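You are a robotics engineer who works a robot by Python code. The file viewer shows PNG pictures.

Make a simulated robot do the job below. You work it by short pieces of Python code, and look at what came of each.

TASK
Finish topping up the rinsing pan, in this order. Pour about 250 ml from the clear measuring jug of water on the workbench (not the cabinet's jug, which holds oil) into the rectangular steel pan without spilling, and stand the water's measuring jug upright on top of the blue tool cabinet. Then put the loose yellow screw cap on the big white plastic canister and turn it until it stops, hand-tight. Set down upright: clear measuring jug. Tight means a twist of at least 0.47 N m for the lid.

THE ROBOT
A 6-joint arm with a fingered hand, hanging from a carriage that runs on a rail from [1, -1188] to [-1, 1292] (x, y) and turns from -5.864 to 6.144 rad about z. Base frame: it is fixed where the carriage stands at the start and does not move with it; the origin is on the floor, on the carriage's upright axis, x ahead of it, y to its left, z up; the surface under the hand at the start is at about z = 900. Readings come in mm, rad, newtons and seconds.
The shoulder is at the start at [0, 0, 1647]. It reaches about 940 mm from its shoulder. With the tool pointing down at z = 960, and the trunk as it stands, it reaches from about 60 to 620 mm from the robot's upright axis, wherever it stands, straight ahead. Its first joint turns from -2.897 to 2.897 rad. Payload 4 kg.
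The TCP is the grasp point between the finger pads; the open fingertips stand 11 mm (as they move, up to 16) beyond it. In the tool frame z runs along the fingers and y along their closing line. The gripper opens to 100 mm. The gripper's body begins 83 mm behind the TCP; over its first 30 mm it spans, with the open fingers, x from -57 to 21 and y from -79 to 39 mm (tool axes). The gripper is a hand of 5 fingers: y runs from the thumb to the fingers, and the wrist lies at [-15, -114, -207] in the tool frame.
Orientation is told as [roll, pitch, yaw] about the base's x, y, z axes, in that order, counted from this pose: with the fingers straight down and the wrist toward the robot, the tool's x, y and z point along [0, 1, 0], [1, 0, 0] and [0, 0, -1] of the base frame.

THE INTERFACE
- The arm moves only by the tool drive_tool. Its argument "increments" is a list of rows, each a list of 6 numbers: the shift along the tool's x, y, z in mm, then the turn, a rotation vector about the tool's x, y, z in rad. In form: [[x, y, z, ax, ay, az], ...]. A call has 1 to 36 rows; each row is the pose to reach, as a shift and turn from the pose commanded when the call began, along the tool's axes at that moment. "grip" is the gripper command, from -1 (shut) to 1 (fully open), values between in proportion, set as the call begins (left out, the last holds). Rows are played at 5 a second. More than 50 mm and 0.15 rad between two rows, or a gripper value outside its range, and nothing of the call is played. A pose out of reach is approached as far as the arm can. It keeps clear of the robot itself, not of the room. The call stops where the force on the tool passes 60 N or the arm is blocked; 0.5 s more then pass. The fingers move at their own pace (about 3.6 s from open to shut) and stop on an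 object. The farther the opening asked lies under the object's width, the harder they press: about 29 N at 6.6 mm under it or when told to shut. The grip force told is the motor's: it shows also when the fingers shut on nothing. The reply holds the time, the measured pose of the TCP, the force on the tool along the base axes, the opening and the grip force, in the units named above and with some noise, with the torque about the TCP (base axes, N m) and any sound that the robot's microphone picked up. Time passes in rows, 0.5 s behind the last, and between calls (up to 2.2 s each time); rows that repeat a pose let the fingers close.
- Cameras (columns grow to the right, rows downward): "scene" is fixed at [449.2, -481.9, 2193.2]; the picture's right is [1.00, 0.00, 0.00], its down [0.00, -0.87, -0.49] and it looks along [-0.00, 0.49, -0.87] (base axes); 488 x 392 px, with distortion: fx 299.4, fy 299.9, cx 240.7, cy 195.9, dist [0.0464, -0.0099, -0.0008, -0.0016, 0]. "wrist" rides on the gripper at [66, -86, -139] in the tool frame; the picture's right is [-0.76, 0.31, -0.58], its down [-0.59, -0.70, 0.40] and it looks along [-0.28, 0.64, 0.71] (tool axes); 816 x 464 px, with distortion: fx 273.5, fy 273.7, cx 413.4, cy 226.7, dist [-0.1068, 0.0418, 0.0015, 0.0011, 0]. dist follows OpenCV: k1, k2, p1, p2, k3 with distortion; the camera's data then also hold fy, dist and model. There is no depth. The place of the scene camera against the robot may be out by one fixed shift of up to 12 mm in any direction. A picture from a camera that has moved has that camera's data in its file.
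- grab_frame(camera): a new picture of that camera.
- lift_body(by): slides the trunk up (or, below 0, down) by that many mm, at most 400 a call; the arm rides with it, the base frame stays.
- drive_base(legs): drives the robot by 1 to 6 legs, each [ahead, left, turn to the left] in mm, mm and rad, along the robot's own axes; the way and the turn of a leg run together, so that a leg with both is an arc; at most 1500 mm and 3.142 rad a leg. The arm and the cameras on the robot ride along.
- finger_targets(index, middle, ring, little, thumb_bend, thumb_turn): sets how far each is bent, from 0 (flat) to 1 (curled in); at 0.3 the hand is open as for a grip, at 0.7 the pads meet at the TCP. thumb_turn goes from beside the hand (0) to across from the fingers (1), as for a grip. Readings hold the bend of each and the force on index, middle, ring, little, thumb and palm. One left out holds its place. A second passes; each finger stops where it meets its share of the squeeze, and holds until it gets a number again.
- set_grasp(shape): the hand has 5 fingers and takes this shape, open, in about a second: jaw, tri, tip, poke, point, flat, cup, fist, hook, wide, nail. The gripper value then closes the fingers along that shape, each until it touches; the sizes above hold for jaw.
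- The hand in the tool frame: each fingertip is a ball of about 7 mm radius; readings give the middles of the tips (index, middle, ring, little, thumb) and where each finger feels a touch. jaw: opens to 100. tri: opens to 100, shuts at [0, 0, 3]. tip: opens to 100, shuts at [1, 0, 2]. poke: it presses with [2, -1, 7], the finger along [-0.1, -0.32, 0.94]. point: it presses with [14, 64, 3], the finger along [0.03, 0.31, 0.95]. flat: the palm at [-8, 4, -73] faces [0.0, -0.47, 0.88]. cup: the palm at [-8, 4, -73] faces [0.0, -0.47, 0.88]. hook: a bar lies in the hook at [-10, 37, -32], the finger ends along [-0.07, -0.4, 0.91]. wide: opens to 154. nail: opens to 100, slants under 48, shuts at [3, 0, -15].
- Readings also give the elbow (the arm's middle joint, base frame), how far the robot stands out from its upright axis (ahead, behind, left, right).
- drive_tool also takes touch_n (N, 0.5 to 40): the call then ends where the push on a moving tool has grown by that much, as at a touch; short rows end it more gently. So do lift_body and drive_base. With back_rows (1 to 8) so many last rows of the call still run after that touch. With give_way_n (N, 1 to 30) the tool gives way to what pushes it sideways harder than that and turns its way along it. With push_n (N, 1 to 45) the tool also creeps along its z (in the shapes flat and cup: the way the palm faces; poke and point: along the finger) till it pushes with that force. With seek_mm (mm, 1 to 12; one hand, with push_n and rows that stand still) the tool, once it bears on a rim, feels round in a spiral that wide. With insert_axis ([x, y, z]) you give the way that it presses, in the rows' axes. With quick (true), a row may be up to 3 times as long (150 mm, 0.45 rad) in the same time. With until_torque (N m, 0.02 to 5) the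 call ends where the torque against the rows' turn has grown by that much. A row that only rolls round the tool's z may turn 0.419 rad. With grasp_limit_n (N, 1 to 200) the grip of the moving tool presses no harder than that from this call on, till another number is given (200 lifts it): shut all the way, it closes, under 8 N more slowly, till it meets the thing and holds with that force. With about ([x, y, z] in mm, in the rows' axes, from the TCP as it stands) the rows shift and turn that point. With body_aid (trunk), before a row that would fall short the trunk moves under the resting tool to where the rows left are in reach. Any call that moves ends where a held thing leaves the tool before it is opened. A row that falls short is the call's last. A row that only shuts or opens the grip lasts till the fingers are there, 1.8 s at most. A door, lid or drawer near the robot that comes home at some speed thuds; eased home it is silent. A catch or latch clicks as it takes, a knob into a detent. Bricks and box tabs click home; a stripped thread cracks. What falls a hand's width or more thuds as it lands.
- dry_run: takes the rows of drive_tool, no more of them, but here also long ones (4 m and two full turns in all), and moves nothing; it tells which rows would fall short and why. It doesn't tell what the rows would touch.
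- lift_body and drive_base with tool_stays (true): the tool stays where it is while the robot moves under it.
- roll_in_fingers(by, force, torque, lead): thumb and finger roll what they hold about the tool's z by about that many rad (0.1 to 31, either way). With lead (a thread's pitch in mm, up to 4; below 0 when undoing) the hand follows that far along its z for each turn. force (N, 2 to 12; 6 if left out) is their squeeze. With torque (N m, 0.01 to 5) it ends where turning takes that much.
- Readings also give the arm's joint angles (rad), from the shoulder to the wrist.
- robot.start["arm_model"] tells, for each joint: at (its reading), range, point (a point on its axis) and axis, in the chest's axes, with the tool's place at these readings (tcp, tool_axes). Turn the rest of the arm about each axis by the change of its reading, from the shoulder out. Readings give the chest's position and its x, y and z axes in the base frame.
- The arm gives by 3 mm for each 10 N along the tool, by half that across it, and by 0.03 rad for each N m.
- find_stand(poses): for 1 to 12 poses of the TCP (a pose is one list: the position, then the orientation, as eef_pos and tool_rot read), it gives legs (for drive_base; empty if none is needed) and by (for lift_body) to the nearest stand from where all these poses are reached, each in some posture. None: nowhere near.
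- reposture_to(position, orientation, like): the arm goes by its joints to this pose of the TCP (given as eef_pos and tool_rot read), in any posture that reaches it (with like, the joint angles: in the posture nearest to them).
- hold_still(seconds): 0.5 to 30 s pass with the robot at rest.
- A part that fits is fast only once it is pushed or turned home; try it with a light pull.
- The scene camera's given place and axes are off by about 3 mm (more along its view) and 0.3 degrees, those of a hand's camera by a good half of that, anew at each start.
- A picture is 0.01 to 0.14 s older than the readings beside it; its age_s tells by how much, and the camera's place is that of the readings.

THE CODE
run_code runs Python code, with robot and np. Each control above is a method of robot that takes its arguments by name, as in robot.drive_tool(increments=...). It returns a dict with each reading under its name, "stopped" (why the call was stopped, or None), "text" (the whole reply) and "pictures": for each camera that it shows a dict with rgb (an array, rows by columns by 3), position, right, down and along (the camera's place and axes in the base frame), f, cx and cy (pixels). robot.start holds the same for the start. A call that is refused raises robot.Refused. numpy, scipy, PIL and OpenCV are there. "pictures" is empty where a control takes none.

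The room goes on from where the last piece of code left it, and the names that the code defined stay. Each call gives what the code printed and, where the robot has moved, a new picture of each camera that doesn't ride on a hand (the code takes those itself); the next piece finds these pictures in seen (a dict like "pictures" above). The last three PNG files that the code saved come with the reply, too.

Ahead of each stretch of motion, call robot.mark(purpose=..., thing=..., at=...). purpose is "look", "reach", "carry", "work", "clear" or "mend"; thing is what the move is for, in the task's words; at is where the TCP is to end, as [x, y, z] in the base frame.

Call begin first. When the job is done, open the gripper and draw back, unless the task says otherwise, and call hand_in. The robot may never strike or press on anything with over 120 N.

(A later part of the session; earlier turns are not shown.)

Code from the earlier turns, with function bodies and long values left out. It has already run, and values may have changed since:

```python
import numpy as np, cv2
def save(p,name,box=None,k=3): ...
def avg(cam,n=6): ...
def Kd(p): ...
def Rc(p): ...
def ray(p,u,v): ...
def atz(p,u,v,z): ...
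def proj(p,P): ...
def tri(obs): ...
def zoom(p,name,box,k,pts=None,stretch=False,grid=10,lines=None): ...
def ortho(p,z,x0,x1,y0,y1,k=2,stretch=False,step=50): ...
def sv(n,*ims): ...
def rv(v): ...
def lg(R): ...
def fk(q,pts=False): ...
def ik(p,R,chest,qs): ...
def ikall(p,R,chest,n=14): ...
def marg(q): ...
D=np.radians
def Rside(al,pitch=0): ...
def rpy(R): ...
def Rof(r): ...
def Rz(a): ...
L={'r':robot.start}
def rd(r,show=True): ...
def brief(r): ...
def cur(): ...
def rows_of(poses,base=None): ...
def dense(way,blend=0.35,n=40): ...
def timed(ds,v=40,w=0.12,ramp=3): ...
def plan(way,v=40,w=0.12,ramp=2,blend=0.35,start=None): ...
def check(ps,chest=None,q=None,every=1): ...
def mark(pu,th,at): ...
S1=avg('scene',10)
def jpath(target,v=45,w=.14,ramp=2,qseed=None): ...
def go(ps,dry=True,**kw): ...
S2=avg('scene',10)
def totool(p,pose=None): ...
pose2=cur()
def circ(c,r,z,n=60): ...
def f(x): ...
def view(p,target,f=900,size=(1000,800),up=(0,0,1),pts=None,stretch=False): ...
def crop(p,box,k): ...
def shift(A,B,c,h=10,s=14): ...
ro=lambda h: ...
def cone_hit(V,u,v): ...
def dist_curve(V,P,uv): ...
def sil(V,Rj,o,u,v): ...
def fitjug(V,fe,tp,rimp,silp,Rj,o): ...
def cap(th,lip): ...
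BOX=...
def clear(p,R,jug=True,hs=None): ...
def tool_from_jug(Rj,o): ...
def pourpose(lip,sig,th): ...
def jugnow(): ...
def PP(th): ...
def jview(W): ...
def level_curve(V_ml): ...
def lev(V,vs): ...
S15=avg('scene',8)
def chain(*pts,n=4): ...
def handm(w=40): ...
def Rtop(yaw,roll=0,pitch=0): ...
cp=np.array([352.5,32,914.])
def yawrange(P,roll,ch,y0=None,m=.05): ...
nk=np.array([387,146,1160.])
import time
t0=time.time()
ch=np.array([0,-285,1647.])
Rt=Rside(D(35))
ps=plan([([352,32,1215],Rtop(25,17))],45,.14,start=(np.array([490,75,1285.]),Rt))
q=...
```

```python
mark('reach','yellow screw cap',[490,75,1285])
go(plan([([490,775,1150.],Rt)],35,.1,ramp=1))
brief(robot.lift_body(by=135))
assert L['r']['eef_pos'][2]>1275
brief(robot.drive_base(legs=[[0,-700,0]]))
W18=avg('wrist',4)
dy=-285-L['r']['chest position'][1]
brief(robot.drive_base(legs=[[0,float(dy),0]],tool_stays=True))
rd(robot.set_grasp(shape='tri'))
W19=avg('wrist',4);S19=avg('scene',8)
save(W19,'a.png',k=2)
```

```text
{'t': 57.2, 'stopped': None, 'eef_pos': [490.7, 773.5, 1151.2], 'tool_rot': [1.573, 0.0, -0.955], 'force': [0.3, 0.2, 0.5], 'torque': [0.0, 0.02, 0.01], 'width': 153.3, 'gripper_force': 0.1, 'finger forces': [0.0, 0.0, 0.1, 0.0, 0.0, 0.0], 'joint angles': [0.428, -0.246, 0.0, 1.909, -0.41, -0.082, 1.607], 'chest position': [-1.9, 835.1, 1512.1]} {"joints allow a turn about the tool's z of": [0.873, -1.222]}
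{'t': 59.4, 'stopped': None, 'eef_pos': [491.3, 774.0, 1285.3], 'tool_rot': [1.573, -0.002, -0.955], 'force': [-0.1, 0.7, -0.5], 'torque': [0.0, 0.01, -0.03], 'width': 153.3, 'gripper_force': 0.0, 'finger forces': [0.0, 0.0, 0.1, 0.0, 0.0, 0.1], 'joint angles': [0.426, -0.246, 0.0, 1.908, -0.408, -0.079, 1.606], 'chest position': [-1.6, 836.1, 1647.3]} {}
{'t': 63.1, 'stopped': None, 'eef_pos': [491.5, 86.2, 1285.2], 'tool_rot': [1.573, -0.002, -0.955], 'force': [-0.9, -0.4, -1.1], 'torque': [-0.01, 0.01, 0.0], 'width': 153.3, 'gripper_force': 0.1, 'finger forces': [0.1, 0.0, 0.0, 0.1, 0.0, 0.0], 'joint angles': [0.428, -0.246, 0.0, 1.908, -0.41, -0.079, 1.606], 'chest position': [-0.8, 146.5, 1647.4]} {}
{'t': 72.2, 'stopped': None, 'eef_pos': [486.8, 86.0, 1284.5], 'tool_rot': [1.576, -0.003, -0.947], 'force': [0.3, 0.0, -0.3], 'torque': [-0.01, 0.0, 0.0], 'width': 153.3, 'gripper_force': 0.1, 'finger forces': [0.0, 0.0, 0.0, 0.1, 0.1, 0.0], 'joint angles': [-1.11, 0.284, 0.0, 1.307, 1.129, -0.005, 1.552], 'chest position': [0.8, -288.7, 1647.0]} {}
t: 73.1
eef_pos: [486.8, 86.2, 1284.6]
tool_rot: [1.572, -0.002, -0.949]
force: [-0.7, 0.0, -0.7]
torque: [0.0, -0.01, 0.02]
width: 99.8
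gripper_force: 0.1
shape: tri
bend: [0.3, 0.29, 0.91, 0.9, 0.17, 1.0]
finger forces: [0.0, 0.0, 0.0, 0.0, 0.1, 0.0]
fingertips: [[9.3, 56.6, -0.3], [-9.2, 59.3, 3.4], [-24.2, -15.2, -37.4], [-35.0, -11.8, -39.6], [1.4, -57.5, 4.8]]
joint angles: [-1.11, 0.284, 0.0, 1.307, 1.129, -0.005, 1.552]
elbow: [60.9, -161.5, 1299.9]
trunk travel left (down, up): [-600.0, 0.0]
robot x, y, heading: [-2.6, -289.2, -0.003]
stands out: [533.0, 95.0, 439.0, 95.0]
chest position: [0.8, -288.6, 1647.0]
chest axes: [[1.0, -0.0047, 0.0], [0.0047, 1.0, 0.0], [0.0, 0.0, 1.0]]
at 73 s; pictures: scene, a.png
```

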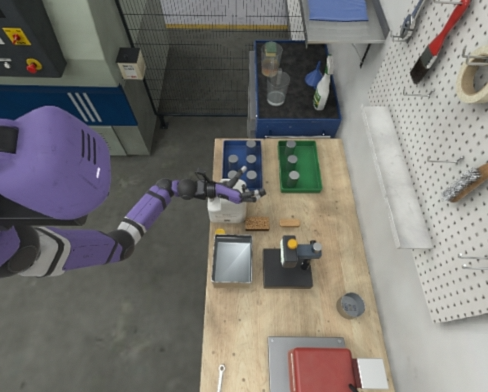

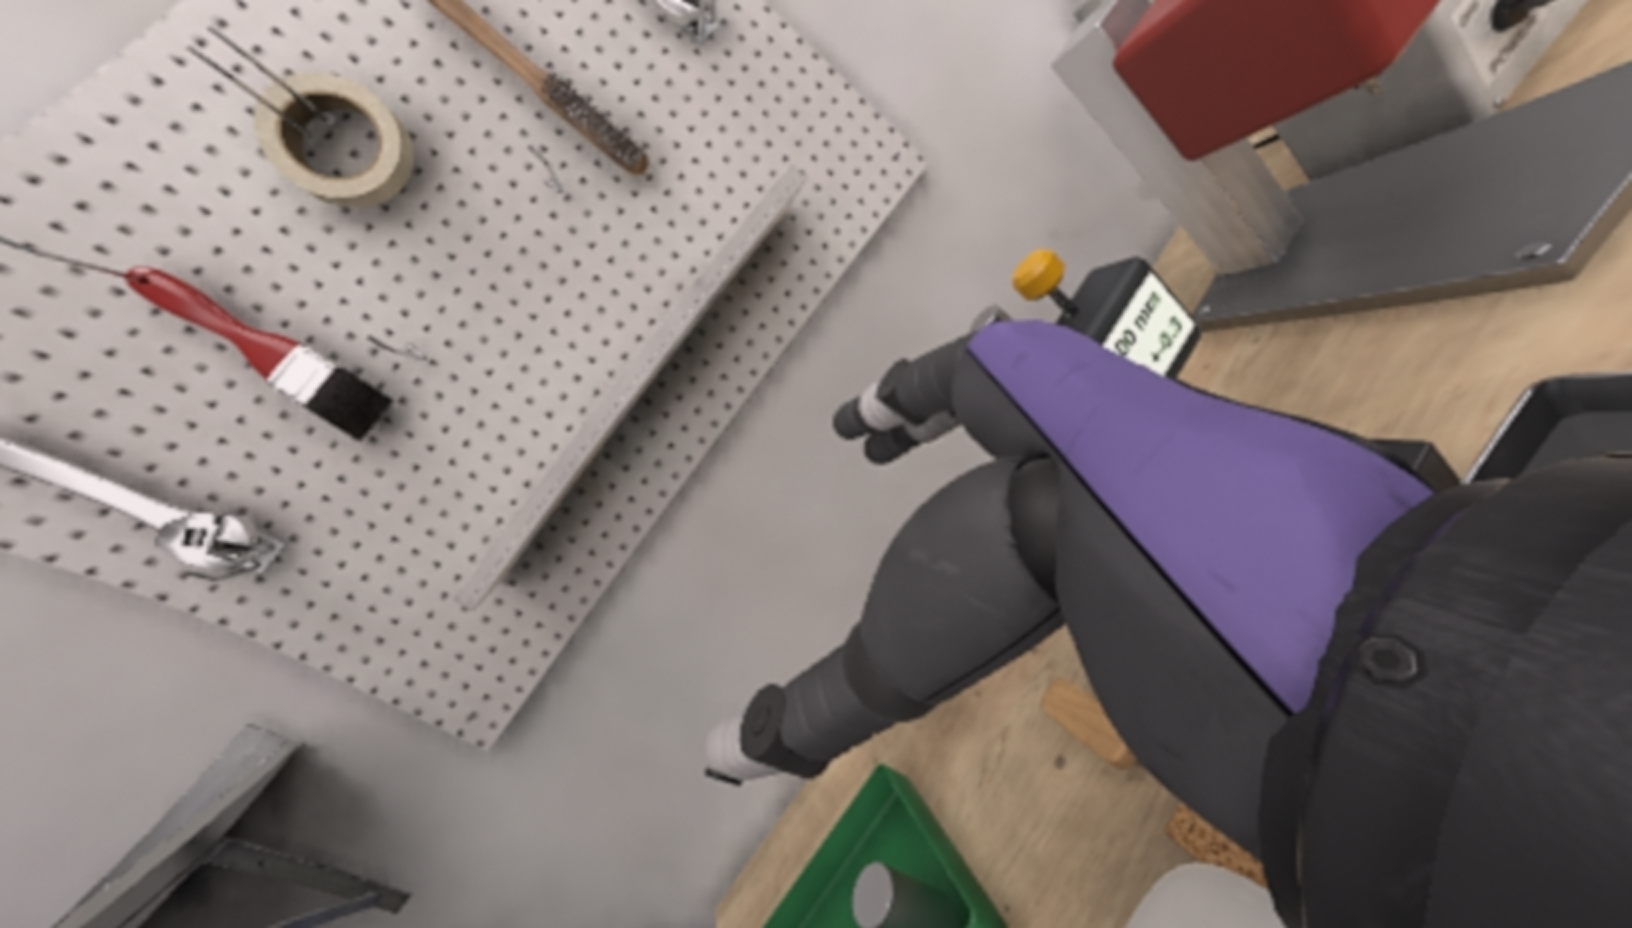

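```python
def handm(w=40):
    H=[chain((11,25,-76,11),(10,45+w/4,-35,10),(9,w+5,-15,9),(9,w,2,8)),chain((-9,27,-74,11),(-9,45+w/4,-33,10),(-9,w+5,-13,9),(-9,w,4,8)),
       chain((-29,25,-75,11),(-28,24,-28,10),(-26,0,-22,9),(-24,-15,-37,8)),chain((-47,17,-80,11),(-43,22,-40,10),(-39,2,-27,9),(-35,-12,-40,8)),
       chain((0,-32,-85,16),(0,-40,-60,16),(0,-45-w/4,-25,10),(0,-w-1,3,9))]
    for x in(8,-10,-28,-43): H.append(chain((x,12,-82,14),(x,-15,-97,14),(x*.9,-45,-106,18)))
    H+=[chain((-15,-60,-135,33),(-15,-85,-168,34),(-15,-114,-207,40)),chain((66,-88,-143,16),(20,-70,-135,10))]
    return np.concatenate(H)
ps=plan([([354,34,1170],Rtop(35,15))],45,.14); check(ps,every=4); cl=[min(clear(*x,False,handm(55)).values()) for x in ps]; print(cl); assert min(cl)>20
mark('reach','yellow screw cap',ps[-1][0])
go(ps,grip=0.32); print(L['r']['fingertips'])
W20=avg('wrist',8);S20=avg('scene',8)
save(W20,'a.png',k=2)
```

```text
0 [ 484.   85. 1282.] [-1.11  0.26  0.    1.35  1.11 -0.02  1.5 ] 0.0 0.36 el [  59. -172. 1298.] j5 [ 172.   52. 1268.] j6 [ 250.   52. 1270.]
4 [ 456.   74. 1258.] [-1.03  0.05  0.    1.67  0.85 -0.22  1.01] 0.0 0.62 el [  30. -240. 1278.] j5 [ 159.  -23. 1279.] j6 [ 235.   -9. 1287.]
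8 [ 424.   62. 1231.] [-0.95 -0.04  0.    1.88  0.66 -0.54  0.52] 0.0 0.69 el [  14. -270. 1275.] j5 [ 160.  -67. 1305.] j6 [ 233.  -46. 1321.]
12 [ 393.   49. 1204.] [-0.95 -0.    0.    1.96  0.73 -0.89 -0.04] 0.0 0.61 el [  22. -259. 1276.] j5 [ 164.  -59. 1334.] j6 [ 238.  -46. 1355.]
16 [ 362.   37. 1177.] [-1.07  0.17  0.    1.86  1.3  -1.08 -0.95] 0.0 0.16 el [  48. -202. 1287.] j5 [ 164.    8. 1364.] j6 [ 239.  -12. 1374.]
18 [ 354.   34. 1170.] [-1.09  0.22  0.    1.81  1.46 -1.09 -1.18] 0.0 0.0 el [  55. -184. 1293.] j5 [ 165.   30. 1370.] j6 [ 238.    1. 1374.]
[94, 99, 100, 87, 77, 70, 64, 62, 61, 63, 68, 72, 74, 71, 61, 52, 47, 44, 42]
{'t': 77.4, 'stopped': None, 'eef_pos': [355.4, 33.6, 1169.8], 'tool_rot': [-0.261, 0.0, 0.611], 'force': [0.3, 1.1, -0.3], 'torque': [-0.04, 0.01, 0.01], 'width': 65.3, 'gripper_force': 0.1, 'finger forces': [0.1, 0.0, 0.1, 0.0, 0.0, 0.0], 'joint angles': [-1.093, 0.222, 0.0, 1.806, 1.452, -1.089, -1.176], 'chest position': [0.8, -288.6, 1647.0]} {"joints allow a turn about the tool's z of": [0.0, -0.349]}
[[8.3, 40.2, 3.5], [-9.0, 40.0, 3.7], [-24.5, -17.3, -41.1], [-32.8, -16.1, -47.6], [0.5, -41.4, 3.1]]
at 77 s; pictures: scene, a.png
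```

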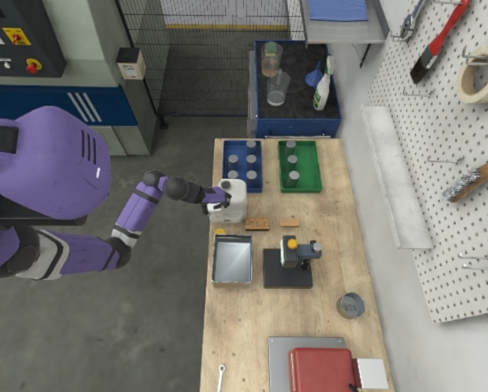

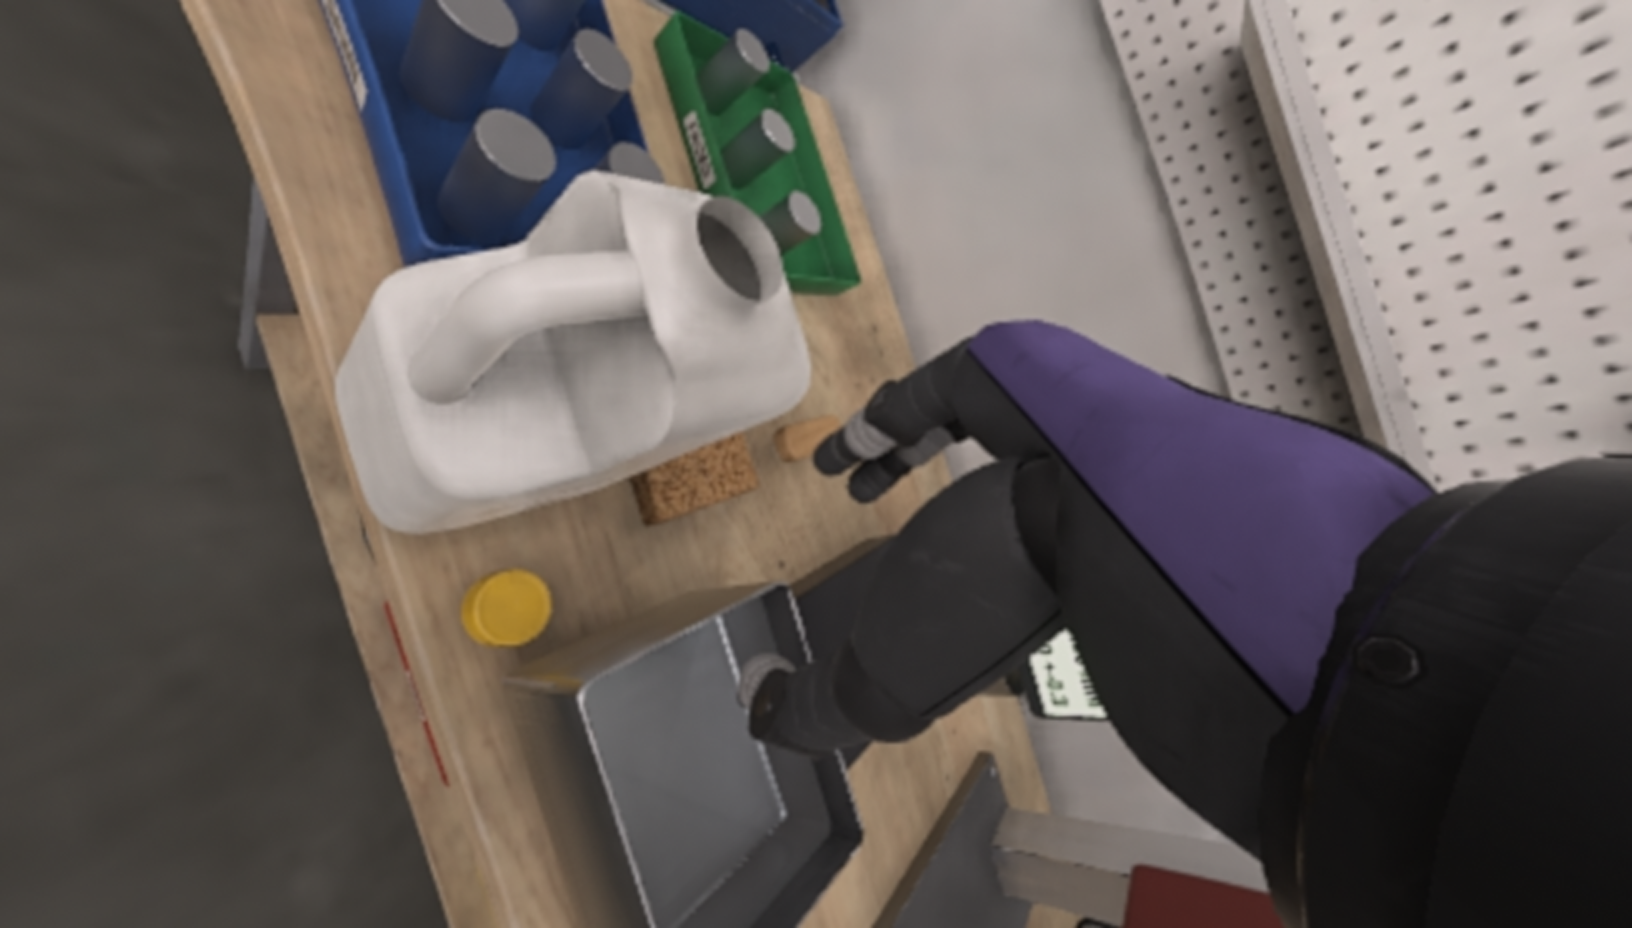

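```python
print(tri([(W20,369.5,124.5),(S15,225.4,184.4)]))
print('pan',tri([(W20,290,347),(S15,214.7,234.2)]),tri([(W20,393,293),(S15,251.3,235)]))
sv('a.png',ortho(S15,918,280,440,-40,120,5,False,20),ortho(W20,918,280,440,-40,120,5,False,20))
sv('b.png',ortho(S15,1150,340,440,100,200,8,False,10),ortho(W20,1150,340,440,100,200,8,False,10))
sv('c.png',view(W20,[352,32,910],3000,(800,800))['rgb'],view(W20,[387,146,1145],2000,(800,800),stretch=True)['rgb'])
```

```text
(array([ 385.61 ,  149.494, 1151.92 ]), [array([-0. ,  0.5]), array([ 0. , -0.1])])
pan (array([ 337.844,  -10.682, 1010.239]), [array([ 0.6, -0.9]), array([-0.2,  0.1])]) (array([ 492.009,  -15.019, 1011.325]), [array([ 0.4, -0.9]), array([-0.2,  0.3])])
at 77 s; pictures: a.png, b.png, c.png
```

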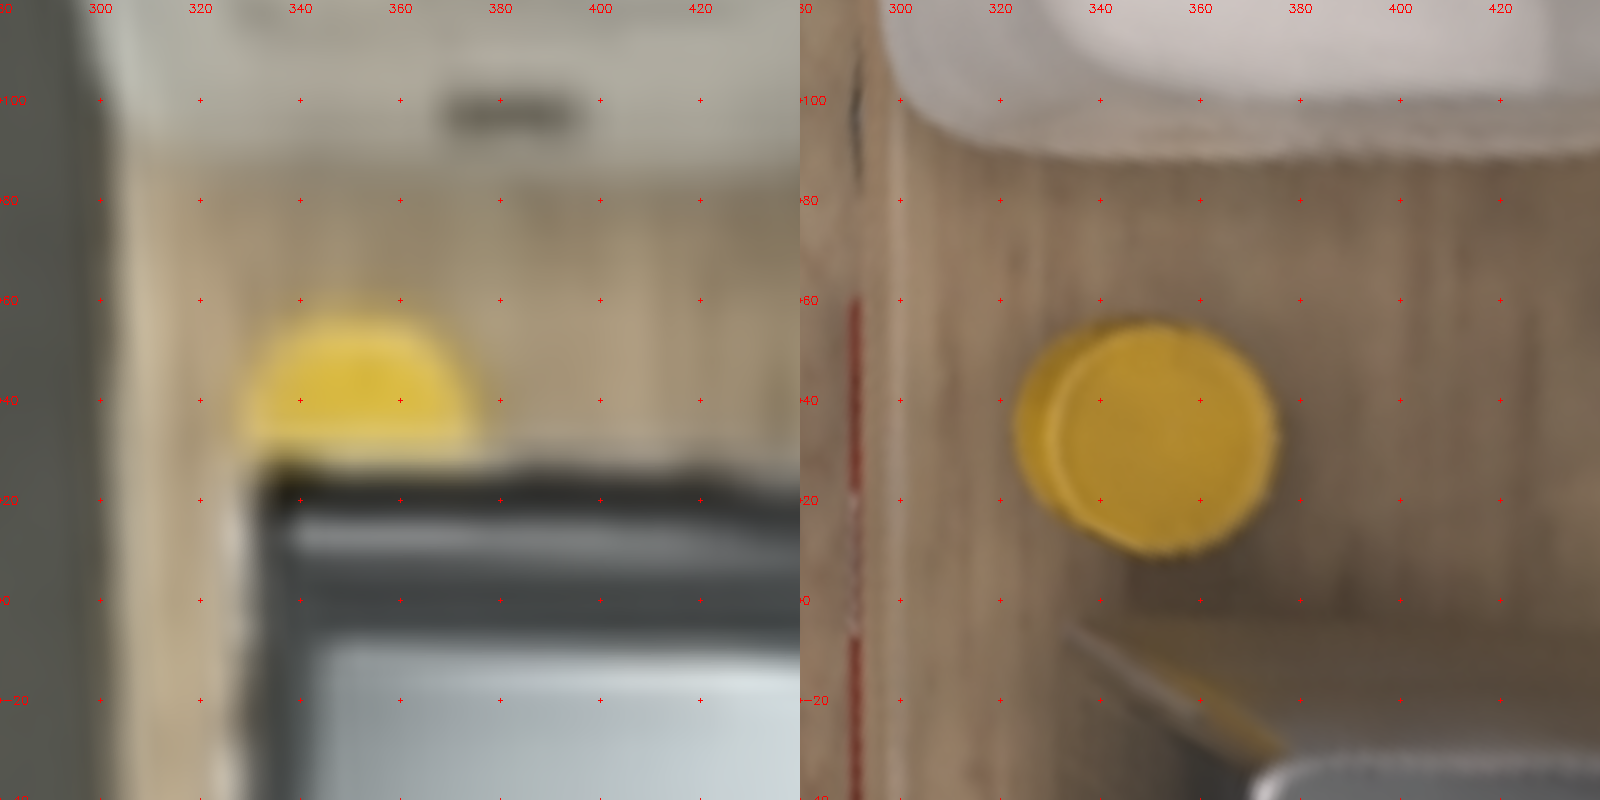

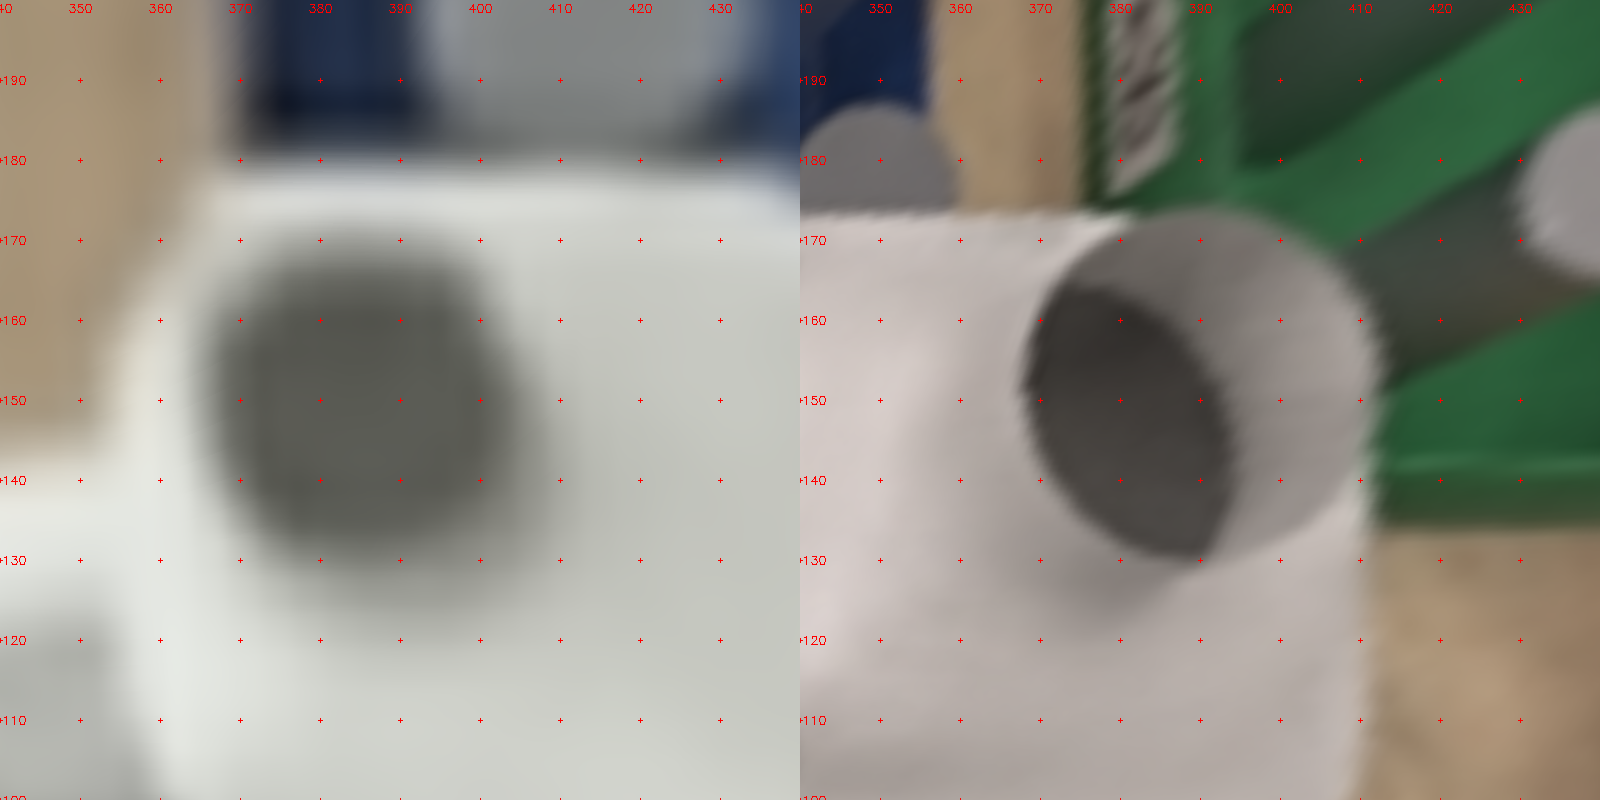

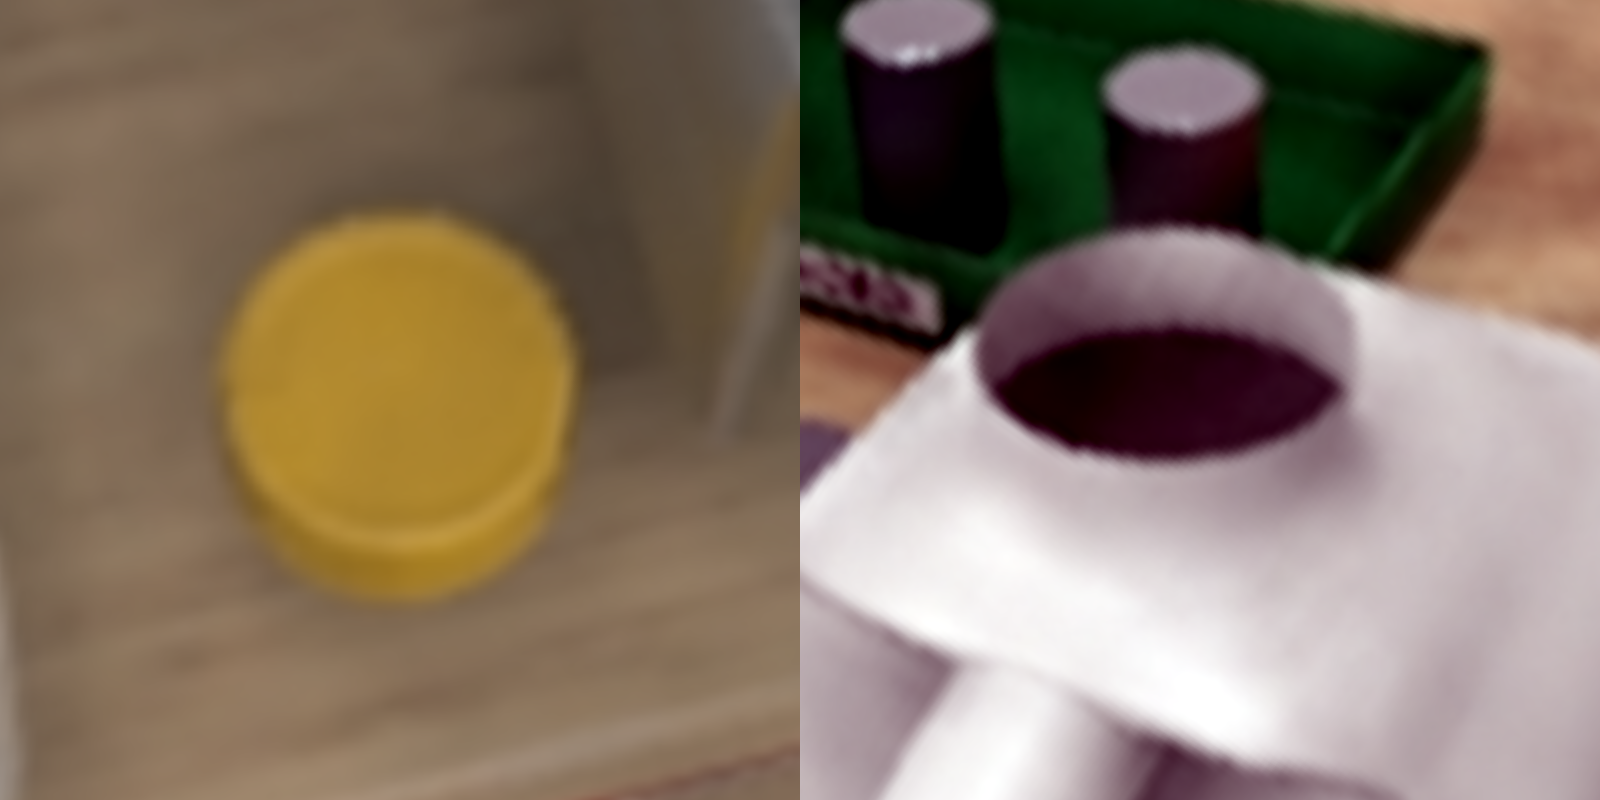

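```python
BOX.update(panL=((333,-206,900),(338,-5,1009)),panF=((333,-11,900),(496,-5,1009)))
cp=np.array([352.3,32.3,913.5])
for roll in(0,5,10,13,16):
    for yaw in(10,18,26,34):
        c=clear(cp,Rtop(yaw,roll),False,handm(38)); c.pop('bench'); print(roll,yaw,{k:v for k,v in c.items() if v<25})
```

```text
0 10 {'panL': -10, 'panF': -14}
0 18 {'panL': -9, 'panF': -14, 'canA': 21}
0 26 {'panL': -9, 'panF': -14, 'canA': 14}
0 34 {'panL': -9, 'panF': -14, 'canA': 8, 'canB': 22}
5 10 {'panL': -7, 'panF': -12}
5 18 {'panL': -7, 'panF': -11, 'canA': 18, 'canB': 23}
5 26 {'panL': -6, 'panF': -10, 'canA': 12, 'canB': 20}
5 34 {'panL': -6, 'panF': -9, 'canA': 6, 'canB': 17}
10 10 {'panL': -1, 'panF': -4, 'canA': 18, 'canB': 19}
10 18 {'panL': -2, 'panF': -3, 'canA': 15, 'canB': 17}
10 26 {'panL': -3, 'panF': -3, 'canA': 9, 'canB': 14}
10 34 {'panL': -3, 'panF': -4, 'canA': 4, 'canB': 11}
13 10 {'panL': 3, 'panF': -2, 'canA': 14, 'canB': 15}
13 18 {'panL': 1, 'panF': -1, 'canA': 12, 'canB': 13}
13 26 {'panL': 0, 'panF': 0, 'canA': 7, 'canB': 10}
13 34 {'panL': -2, 'panF': -2, 'canA': 2, 'canB': 8}
16 10 {'panL': 6, 'panF': 0, 'canA': 11, 'canB': 11}
16 18 {'panL': 6, 'panF': 0, 'canA': 8, 'canB': 9}
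16 26 {'panL': 4, 'panF': 2, 'canA': 6, 'canB': 7}
16 34 {'panL': 1, 'panF': 1, 'canA': 1, 'canB': 5}
at 77 s; pictures: none, as the robot has not moved
```

```python
def overlay(S,pose,hs,f=3500,size=(800,800)):
    p,R=pose;V=view(S,p+R@np.array([-15,-10,-70]),f,size,up=(0,1,0));im=V['rgb'].copy();m=np.zeros(im.shape[:2],np.uint8)
    P=hs[:,:3]@R.T+p
    for (u,v),X,r in zip(proj(V,P),P,hs[:,3]): cv2.circle(m,(int(u),int(v)),int(r*f/np.linalg.norm(X-V['position'])),255,-1)
    cs,_=cv2.findContours(m,cv2.RETR_LIST,cv2.CHAIN_APPROX_NONE);cv2.drawContours(im,cs,-1,(0,255,0),1);return im
pose1=(np.array([530.1,-339.6,1278.7]),Rof([0.148,-0.088,-0.101]))
sv('a.png',overlay(S1,pose1,handm(58)),overlay(S20,cur(),handm(40)))
sv('b.png',overlay(S2,pose2,handm(58)),overlay(S19,(np.array([486.8,86.2,1284.6]),Rof([1.572,-0.002,-0.949])),handm(58)))
sv('c.png',ortho(W20,1009,300,520,-60,40,5,False,10))
def lim(p,R,hs):
    P=hs[:,:3]@R.T+p;o={}
    for k in('panF','panL','canA','canB','canH'):
        a,b=BOX[k];d=np.linalg.norm(np.maximum(0,np.maximum(np.array(a)-P,P-np.array(b))),axis=1)-hs[:,3];i=np.argmin(d);o[k]=(round(d[i],1),hs[i].round().tolist())
    return o
for a in[(10,13),(18,16),(18,20)]: print(a,lim(cp,Rtop(*a),handm(38)))
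```

```text
(10, 13) {'panF': (np.float64(-2.8), [-39.0, 2.0, -27.0, 9.0]), 'panL': (np.float64(3.5), [-43.0, -15.0, -97.0, 14.0]), 'canA': (np.float64(15.0), [11.0, 25.0, -76.0, 11.0]), 'canB': (np.float64(15.8), [8.0, 12.0, -82.0, 14.0]), 'canH': (np.float64(42.3), [51.0, -82.0, -140.0, 14.0])}
(18, 16) {'panF': (np.float64(0.3), [-39.0, 2.0, -27.0, 9.0]), 'panL': (np.float64(6.2), [-42.0, -25.0, -100.0, 15.0]), 'canA': (np.float64(9.0), [11.0, 25.0, -76.0, 11.0]), 'canB': (np.float64(10.0), [11.0, 25.0, -76.0, 11.0]), 'canH': (np.float64(47.3), [11.0, 25.0, -76.0, 11.0])}
(18, 20) {'panF': (np.float64(2.8), [-39.0, 2.0, -27.0, 9.0]), 'panL': (np.float64(9.7), [-35.0, -12.0, -40.0, 8.0]), 'canA': (np.float64(4.4), [11.0, 25.0, -76.0, 11.0]), 'canB': (np.float64(5.2), [11.0, 25.0, -76.0, 11.0]), 'canH': (np.float64(42.6), [11.0, 25.0, -76.0, 11.0])}
at 77 s; pictures: a.png, b.png, c.png
```

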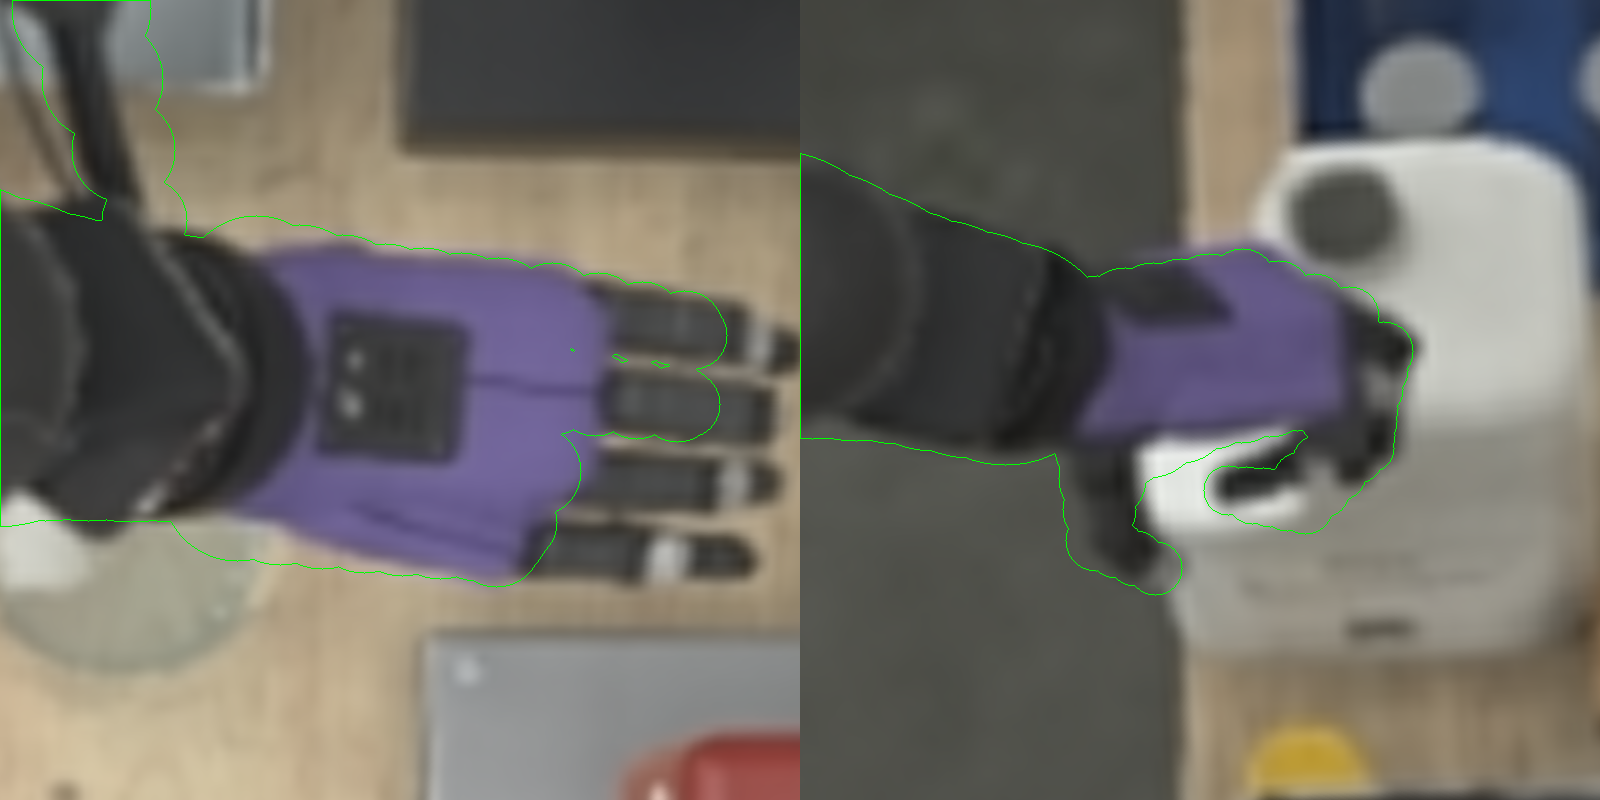

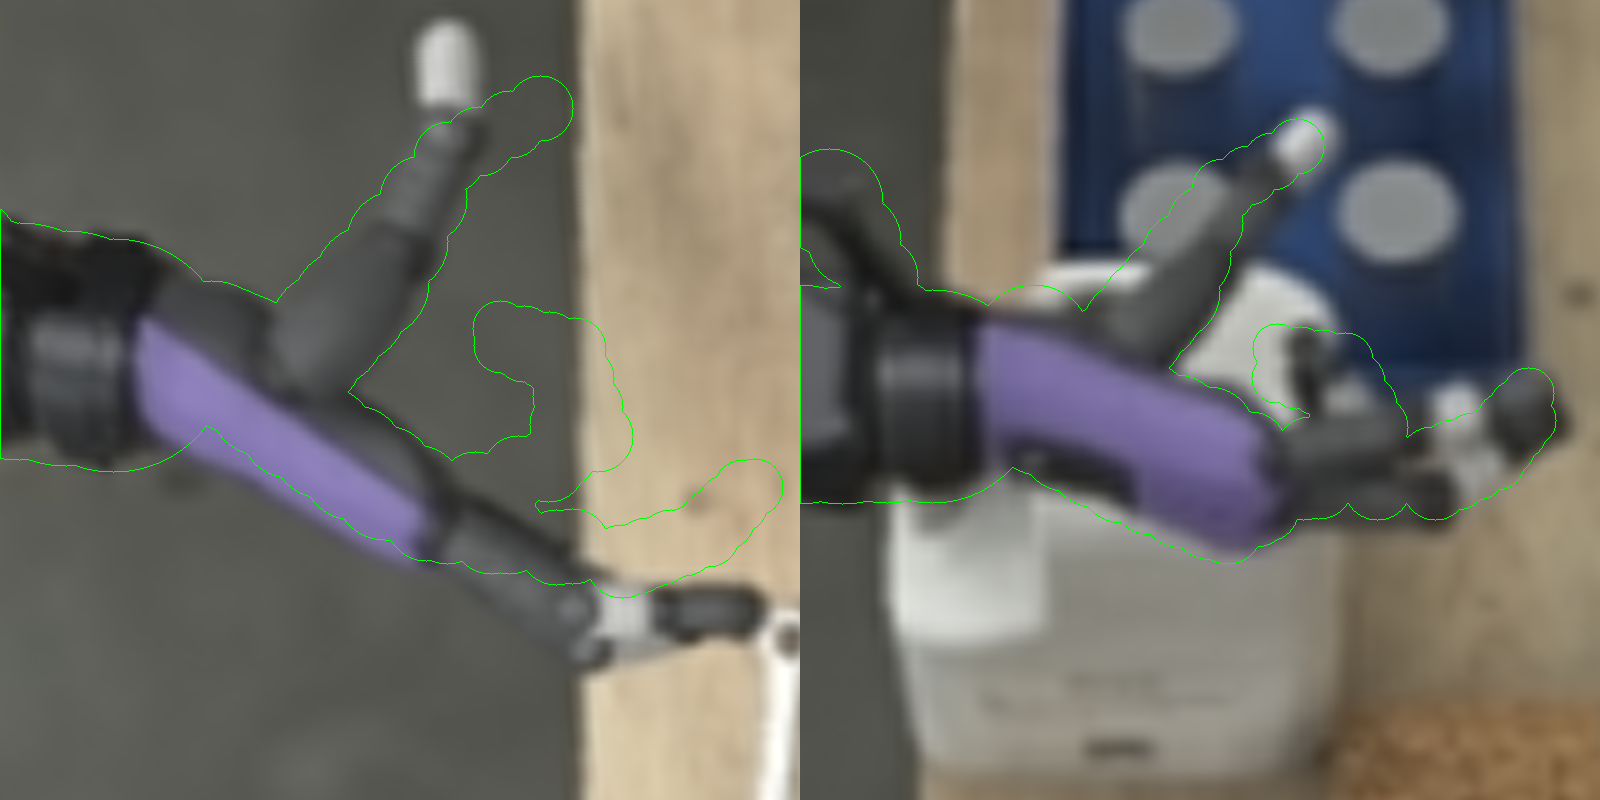

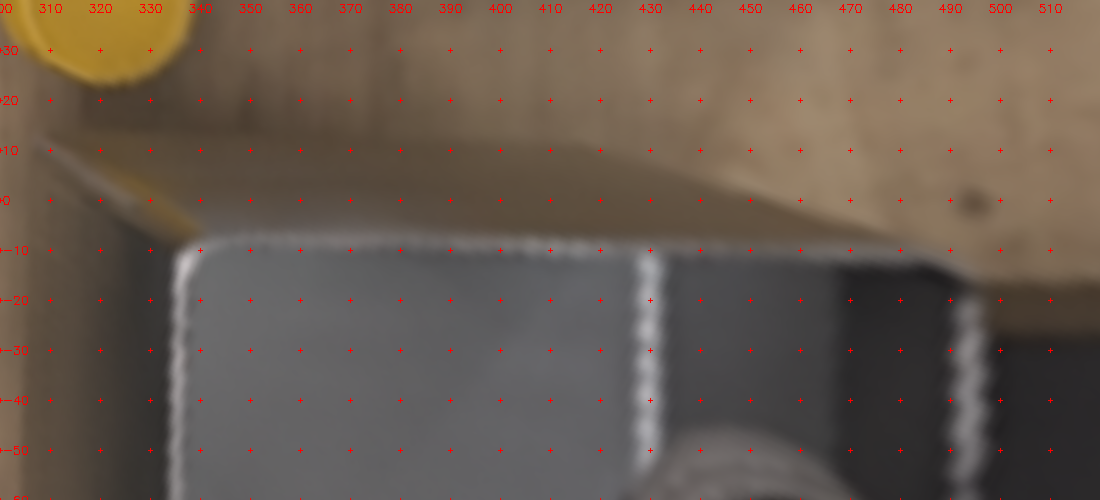

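```python
BOX.update(panL=((334,-206,900),(338,-9,1009)),panF=((337,-12,900),(496,-7,1009)))
def handm(w=40):
    H=[chain((11,27,-78,11),(10,42+w/4,-35,9),(9,w+5,-15,8),(9,w,3,7.5)),chain((-9,28,-76,11),(-9,42+w/4,-33,9),(-9,w+5,-13,8),(-9,w,4,7.5)),
       chain((-29,25,-75,11),(-28,24,-30,9),(-26,0,-27,8),(-24,-17,-41,7.5)),chain((-47,17,-80,11),(-42,20,-42,9),(-38,0,-35,8),(-33,-16,-47,7.5)),
       chain((0,-32,-85,16),(0,-40,-60,16),(0,-42-w/4,-25,10),(0,-w-1,3,8))]
    for x in(8,-10,-28,-43): H.append(chain((x,12,-82,14),(x*.93,-15,-97,14),(-15+(x+15)*.65,-45,-106,18)))
    H+=[chain((-15,-60,-135,33),(-15,-85,-168,34),(-15,-114,-207,40)),chain((66,-88,-143,16),(20,-70,-135,10))]
    return np.concatenate(H)
Rcap=Rtop(18,16); cp=np.array([352.3,33.3,913.5])
ps=plan([(cp+[0,1,165],Rtop(21,16)),(cp+[0,0,65],Rcap)],35,.12); check(ps,every=3)
cl=[min(clear(*x,False,handm(40)).values()) for x in ps]; print(cl,lim(cp,Rcap,handm(40))); assert min(cl)>=5
mark('reach','yellow screw cap',cp)
go(ps)
W21=avg('wrist',8);S21=avg('scene',8)
save(W21,'a.png',k=2); sv('b.png',ortho(W20,918,280,440,-40,120,5,False,20),ortho(W21,918,280,440,-40,120,5,False,20))
```

```text
0 [ 355.   34. 1159.] [-1.1   0.21  0.    1.78  1.41 -1.07 -1.1 ] 0.0 0.05 el [  53. -188. 1292.] j5 [ 164.   29. 1358.] j6 [ 238.    4. 1363.]
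3 [ 353.   34. 1074.] [-1.13  0.19  0.    1.47  1.21 -0.91 -0.57] 0.0 0.26 el [  46. -191. 1290.] j5 [ 153.   37. 1275.] j6 [ 231.   32. 1277.]
6 [352.  33. 989.] [-1.12  0.21  0.    1.15  0.95 -0.77 -0.17] 0.0 0.52 el [  51. -186. 1292.] j5 [ 154.   26. 1202.] j6 [ 230.   38. 1192.]
7 [352.  33. 979.] [-1.11  0.22  0.    1.1   0.92 -0.74 -0.13] 0.0 0.55 el [  52. -184. 1293.] j5 [ 154.   25. 1194.] j6 [ 230.   39. 1182.]
[37, 25, 14, 8, 5, 6, 6, 6] {'panF': (np.float64(6.7), [-38.0, 0.0, -35.0, 8.0]), 'panL': (np.float64(12.6), [-33.0, -16.0, -47.0, 8.0]), 'canA': (np.float64(6.9), [11.0, 27.0, -78.0, 11.0]), 'canB': (np.float64(8.6), [11.0, 27.0, -78.0, 11.0]), 'canH': (np.float64(45.4), [11.0, 27.0, -78.0, 11.0])}
{'t': 79.4, 'stopped': None, 'eef_pos': [352.6, 33.8, 979.9], 'tool_rot': [-0.282, -0.005, 0.315], 'force': [0.6, -0.1, -0.2], 'torque': [0.0, 0.02, 0.01], 'width': 65.3, 'gripper_force': 0.0, 'finger forces': [0.0, 0.1, 0.0, 0.0, 0.0, 0.1], 'joint angles': [-1.122, 0.223, 0.0, 1.091, 0.922, -0.737, -0.126], 'chest position': [0.8, -288.6, 1647.0]} {"joints allow a turn about the tool's z of": [0.524, -1.92]}
at 79 s; pictures: scene, a.png, b.png
```

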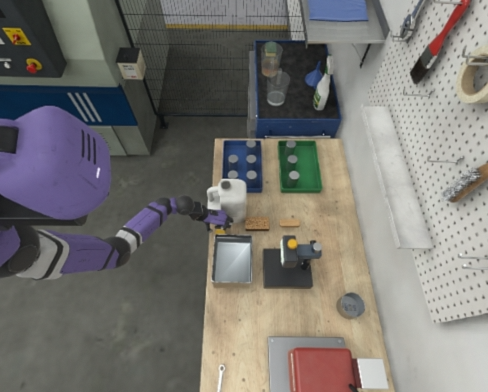

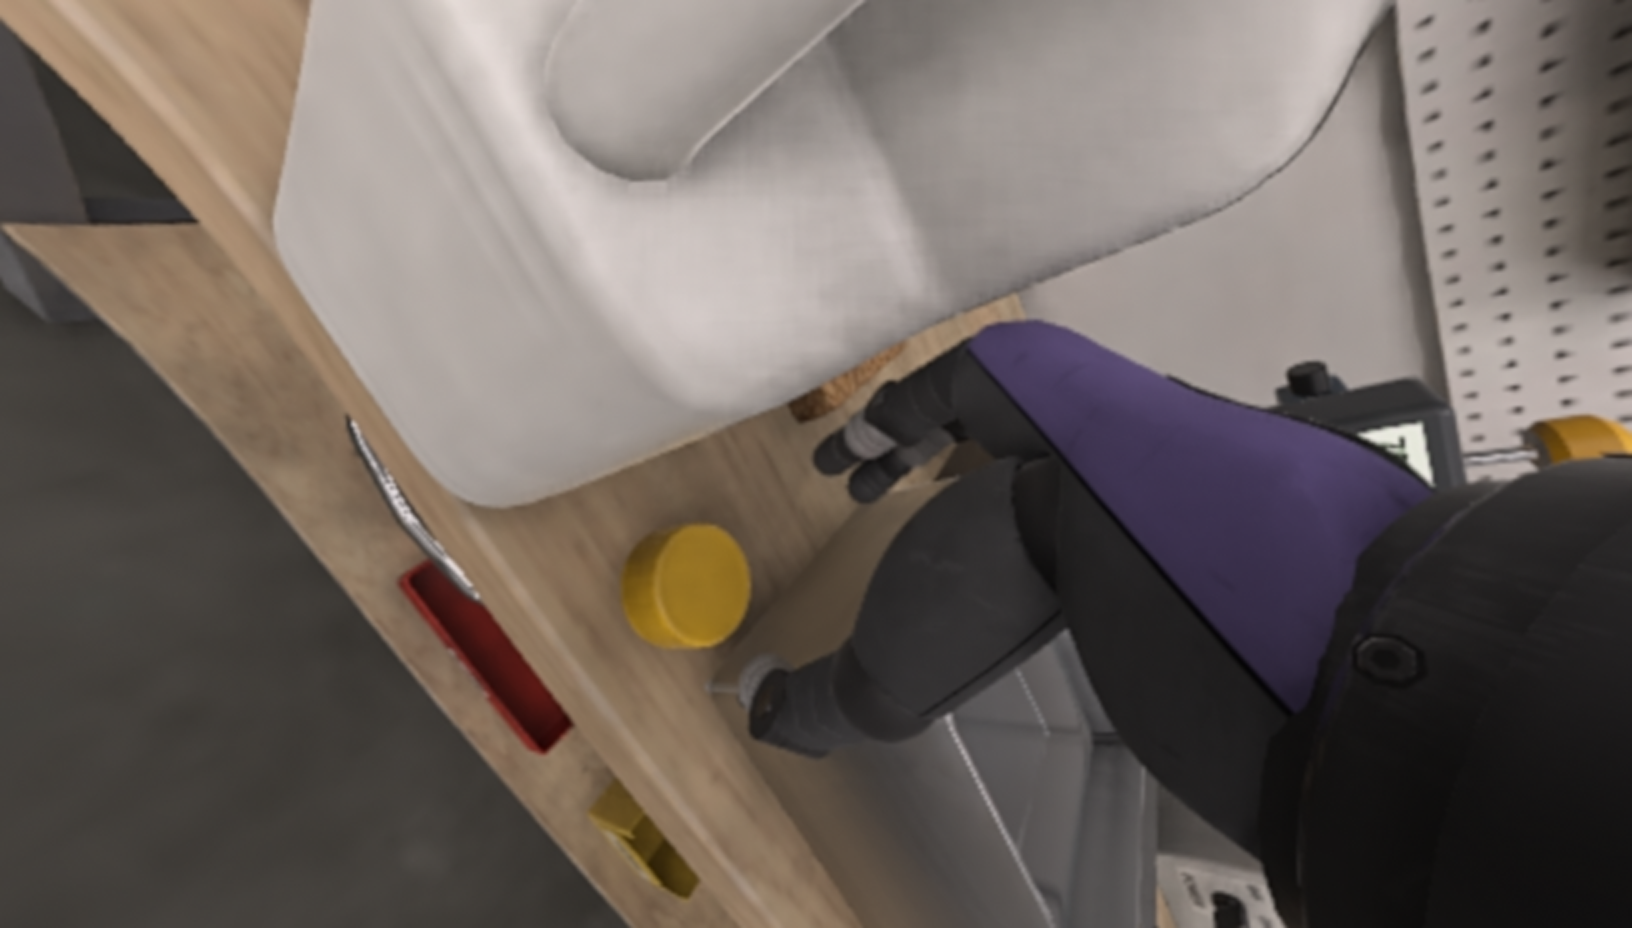

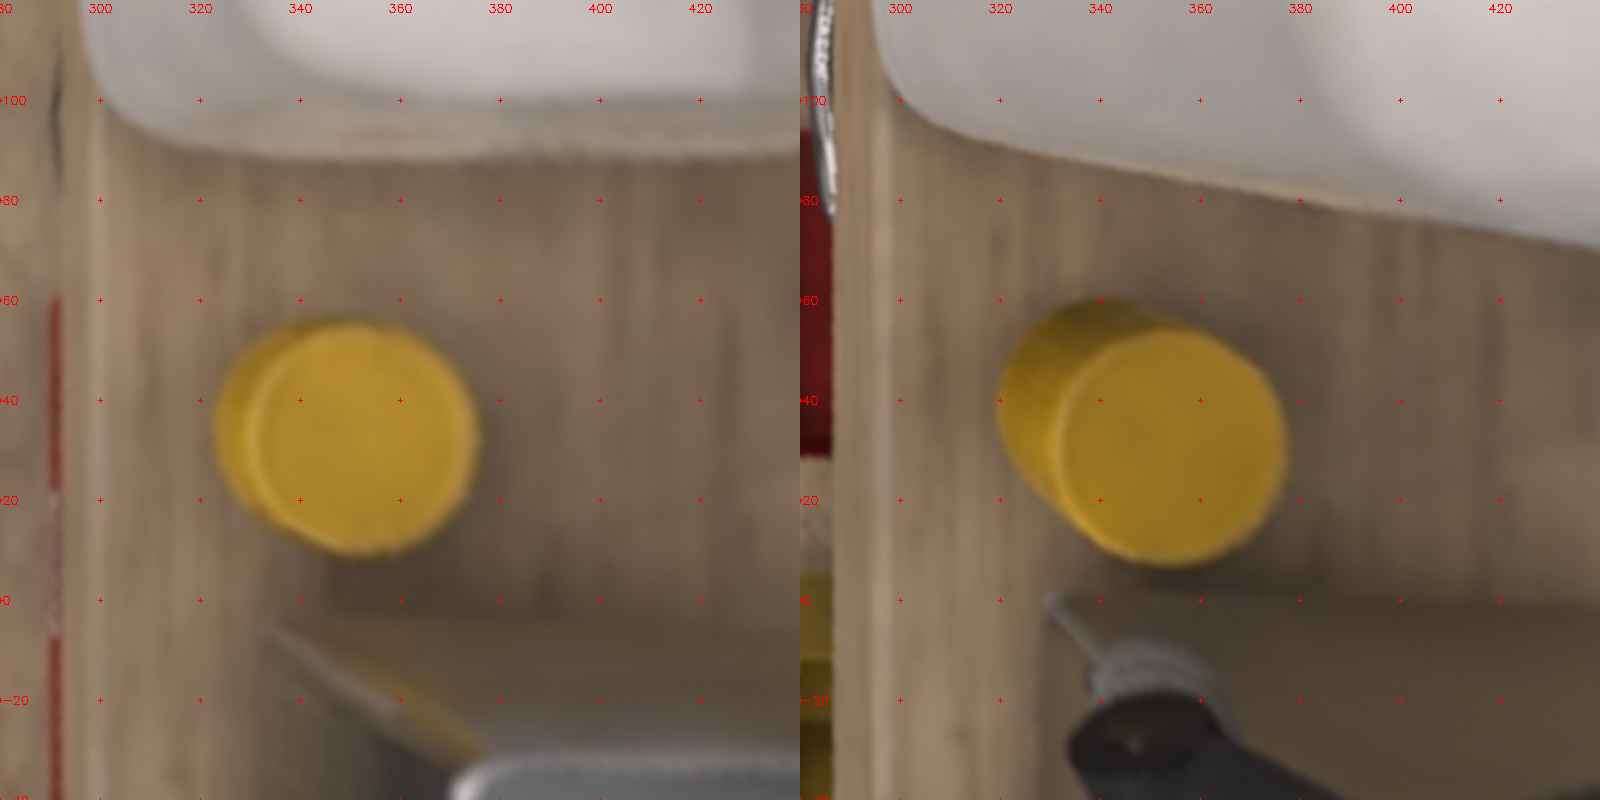

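```python
cp=np.array([351.0,33.4,915.5]); mark('reach','yellow screw cap',cp)
r=go(plan([(cp,Rcap)],12,.1,ramp=1),touch_n=4)
if r['stopped'] is None:
    W22a=avg('wrist',4)
    rd(robot.drive_tool(increments=[[0,0,0,0,0,0]]*3,grip=-1,grasp_limit_n=15))
W22=avg('wrist',8);pose22=cur()
save(W22,'a.png',k=2); sv('b.png',ortho(W21,922,280,440,-40,120,5,False,20),ortho(W22,922,280,440,-40,120,5,False,20))
```

```text
{'t': 82.4, 'stopped': None, 'eef_pos': [350.7, 32.3, 915.1], 'tool_rot': [-0.281, 0.004, 0.318], 'force': [0.0, 0.0, -0.9], 'torque': [0.02, 0.0, -0.01], 'width': 65.3, 'gripper_force': 0.1, 'finger forces': [0.0, 0.1, 0.1, 0.1, 0.0, 0.0], 'joint angles': [-1.098, 0.314, 0.0, 0.728, 0.747, -0.557, 0.117], 'chest position': [0.8, -288.6, 1647.0]} {"joints allow a turn about the tool's z of": [0.175, -1.571]}
t: 84.7
eef_pos: [350.7, 32.5, 915.2]
tool_rot: [-0.278, 0.005, 0.317]
force: [-0.3, -0.3, 0.4]
mean force: [0.0, 0.07, -0.07]
torque: [0.01, 0.03, 0.03]
width: 37.5
gripper_force: 14.8
shape: tri
bend: [0.56, 0.57, 1.0, 1.0, 0.55, 1.0]
finger forces: [7.2, 7.4, 0.0, 0.0, 14.7, 0.0]
fingertips: [[9.0, 24.0, 4.0], [-8.7, 24.3, 4.3], [-23.1, -20.2, -50.9], [-32.1, -17.8, -62.1], [0.1, -30.9, 3.0]]
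touch: [[8.2, 19.5, 4.0], [-8.2, 18.9, 4.0], -, -, [0.9, -26.2, 3.1]]
joint angles: [-1.098, 0.314, 0.0, 0.73, 0.747, -0.557, 0.117]
elbow: [68.1, -158.2, 1305.7]
joints allow a turn about the tool's z of: [0.175, -1.571]
trunk travel left (down, up): [-600.0, 0.0]
robot x, y, heading: [-2.6, -289.2, -0.003]
stands out: [407.0, 95.0, 414.0, 95.0]
chest position: [0.8, -288.6, 1647.0]
chest axes: [[1.0, -0.0047, 0.0], [0.0047, 1.0, 0.0], [0.0, 0.0, 1.0]]
at 85 s; pictures: scene, a.png, b.png
```

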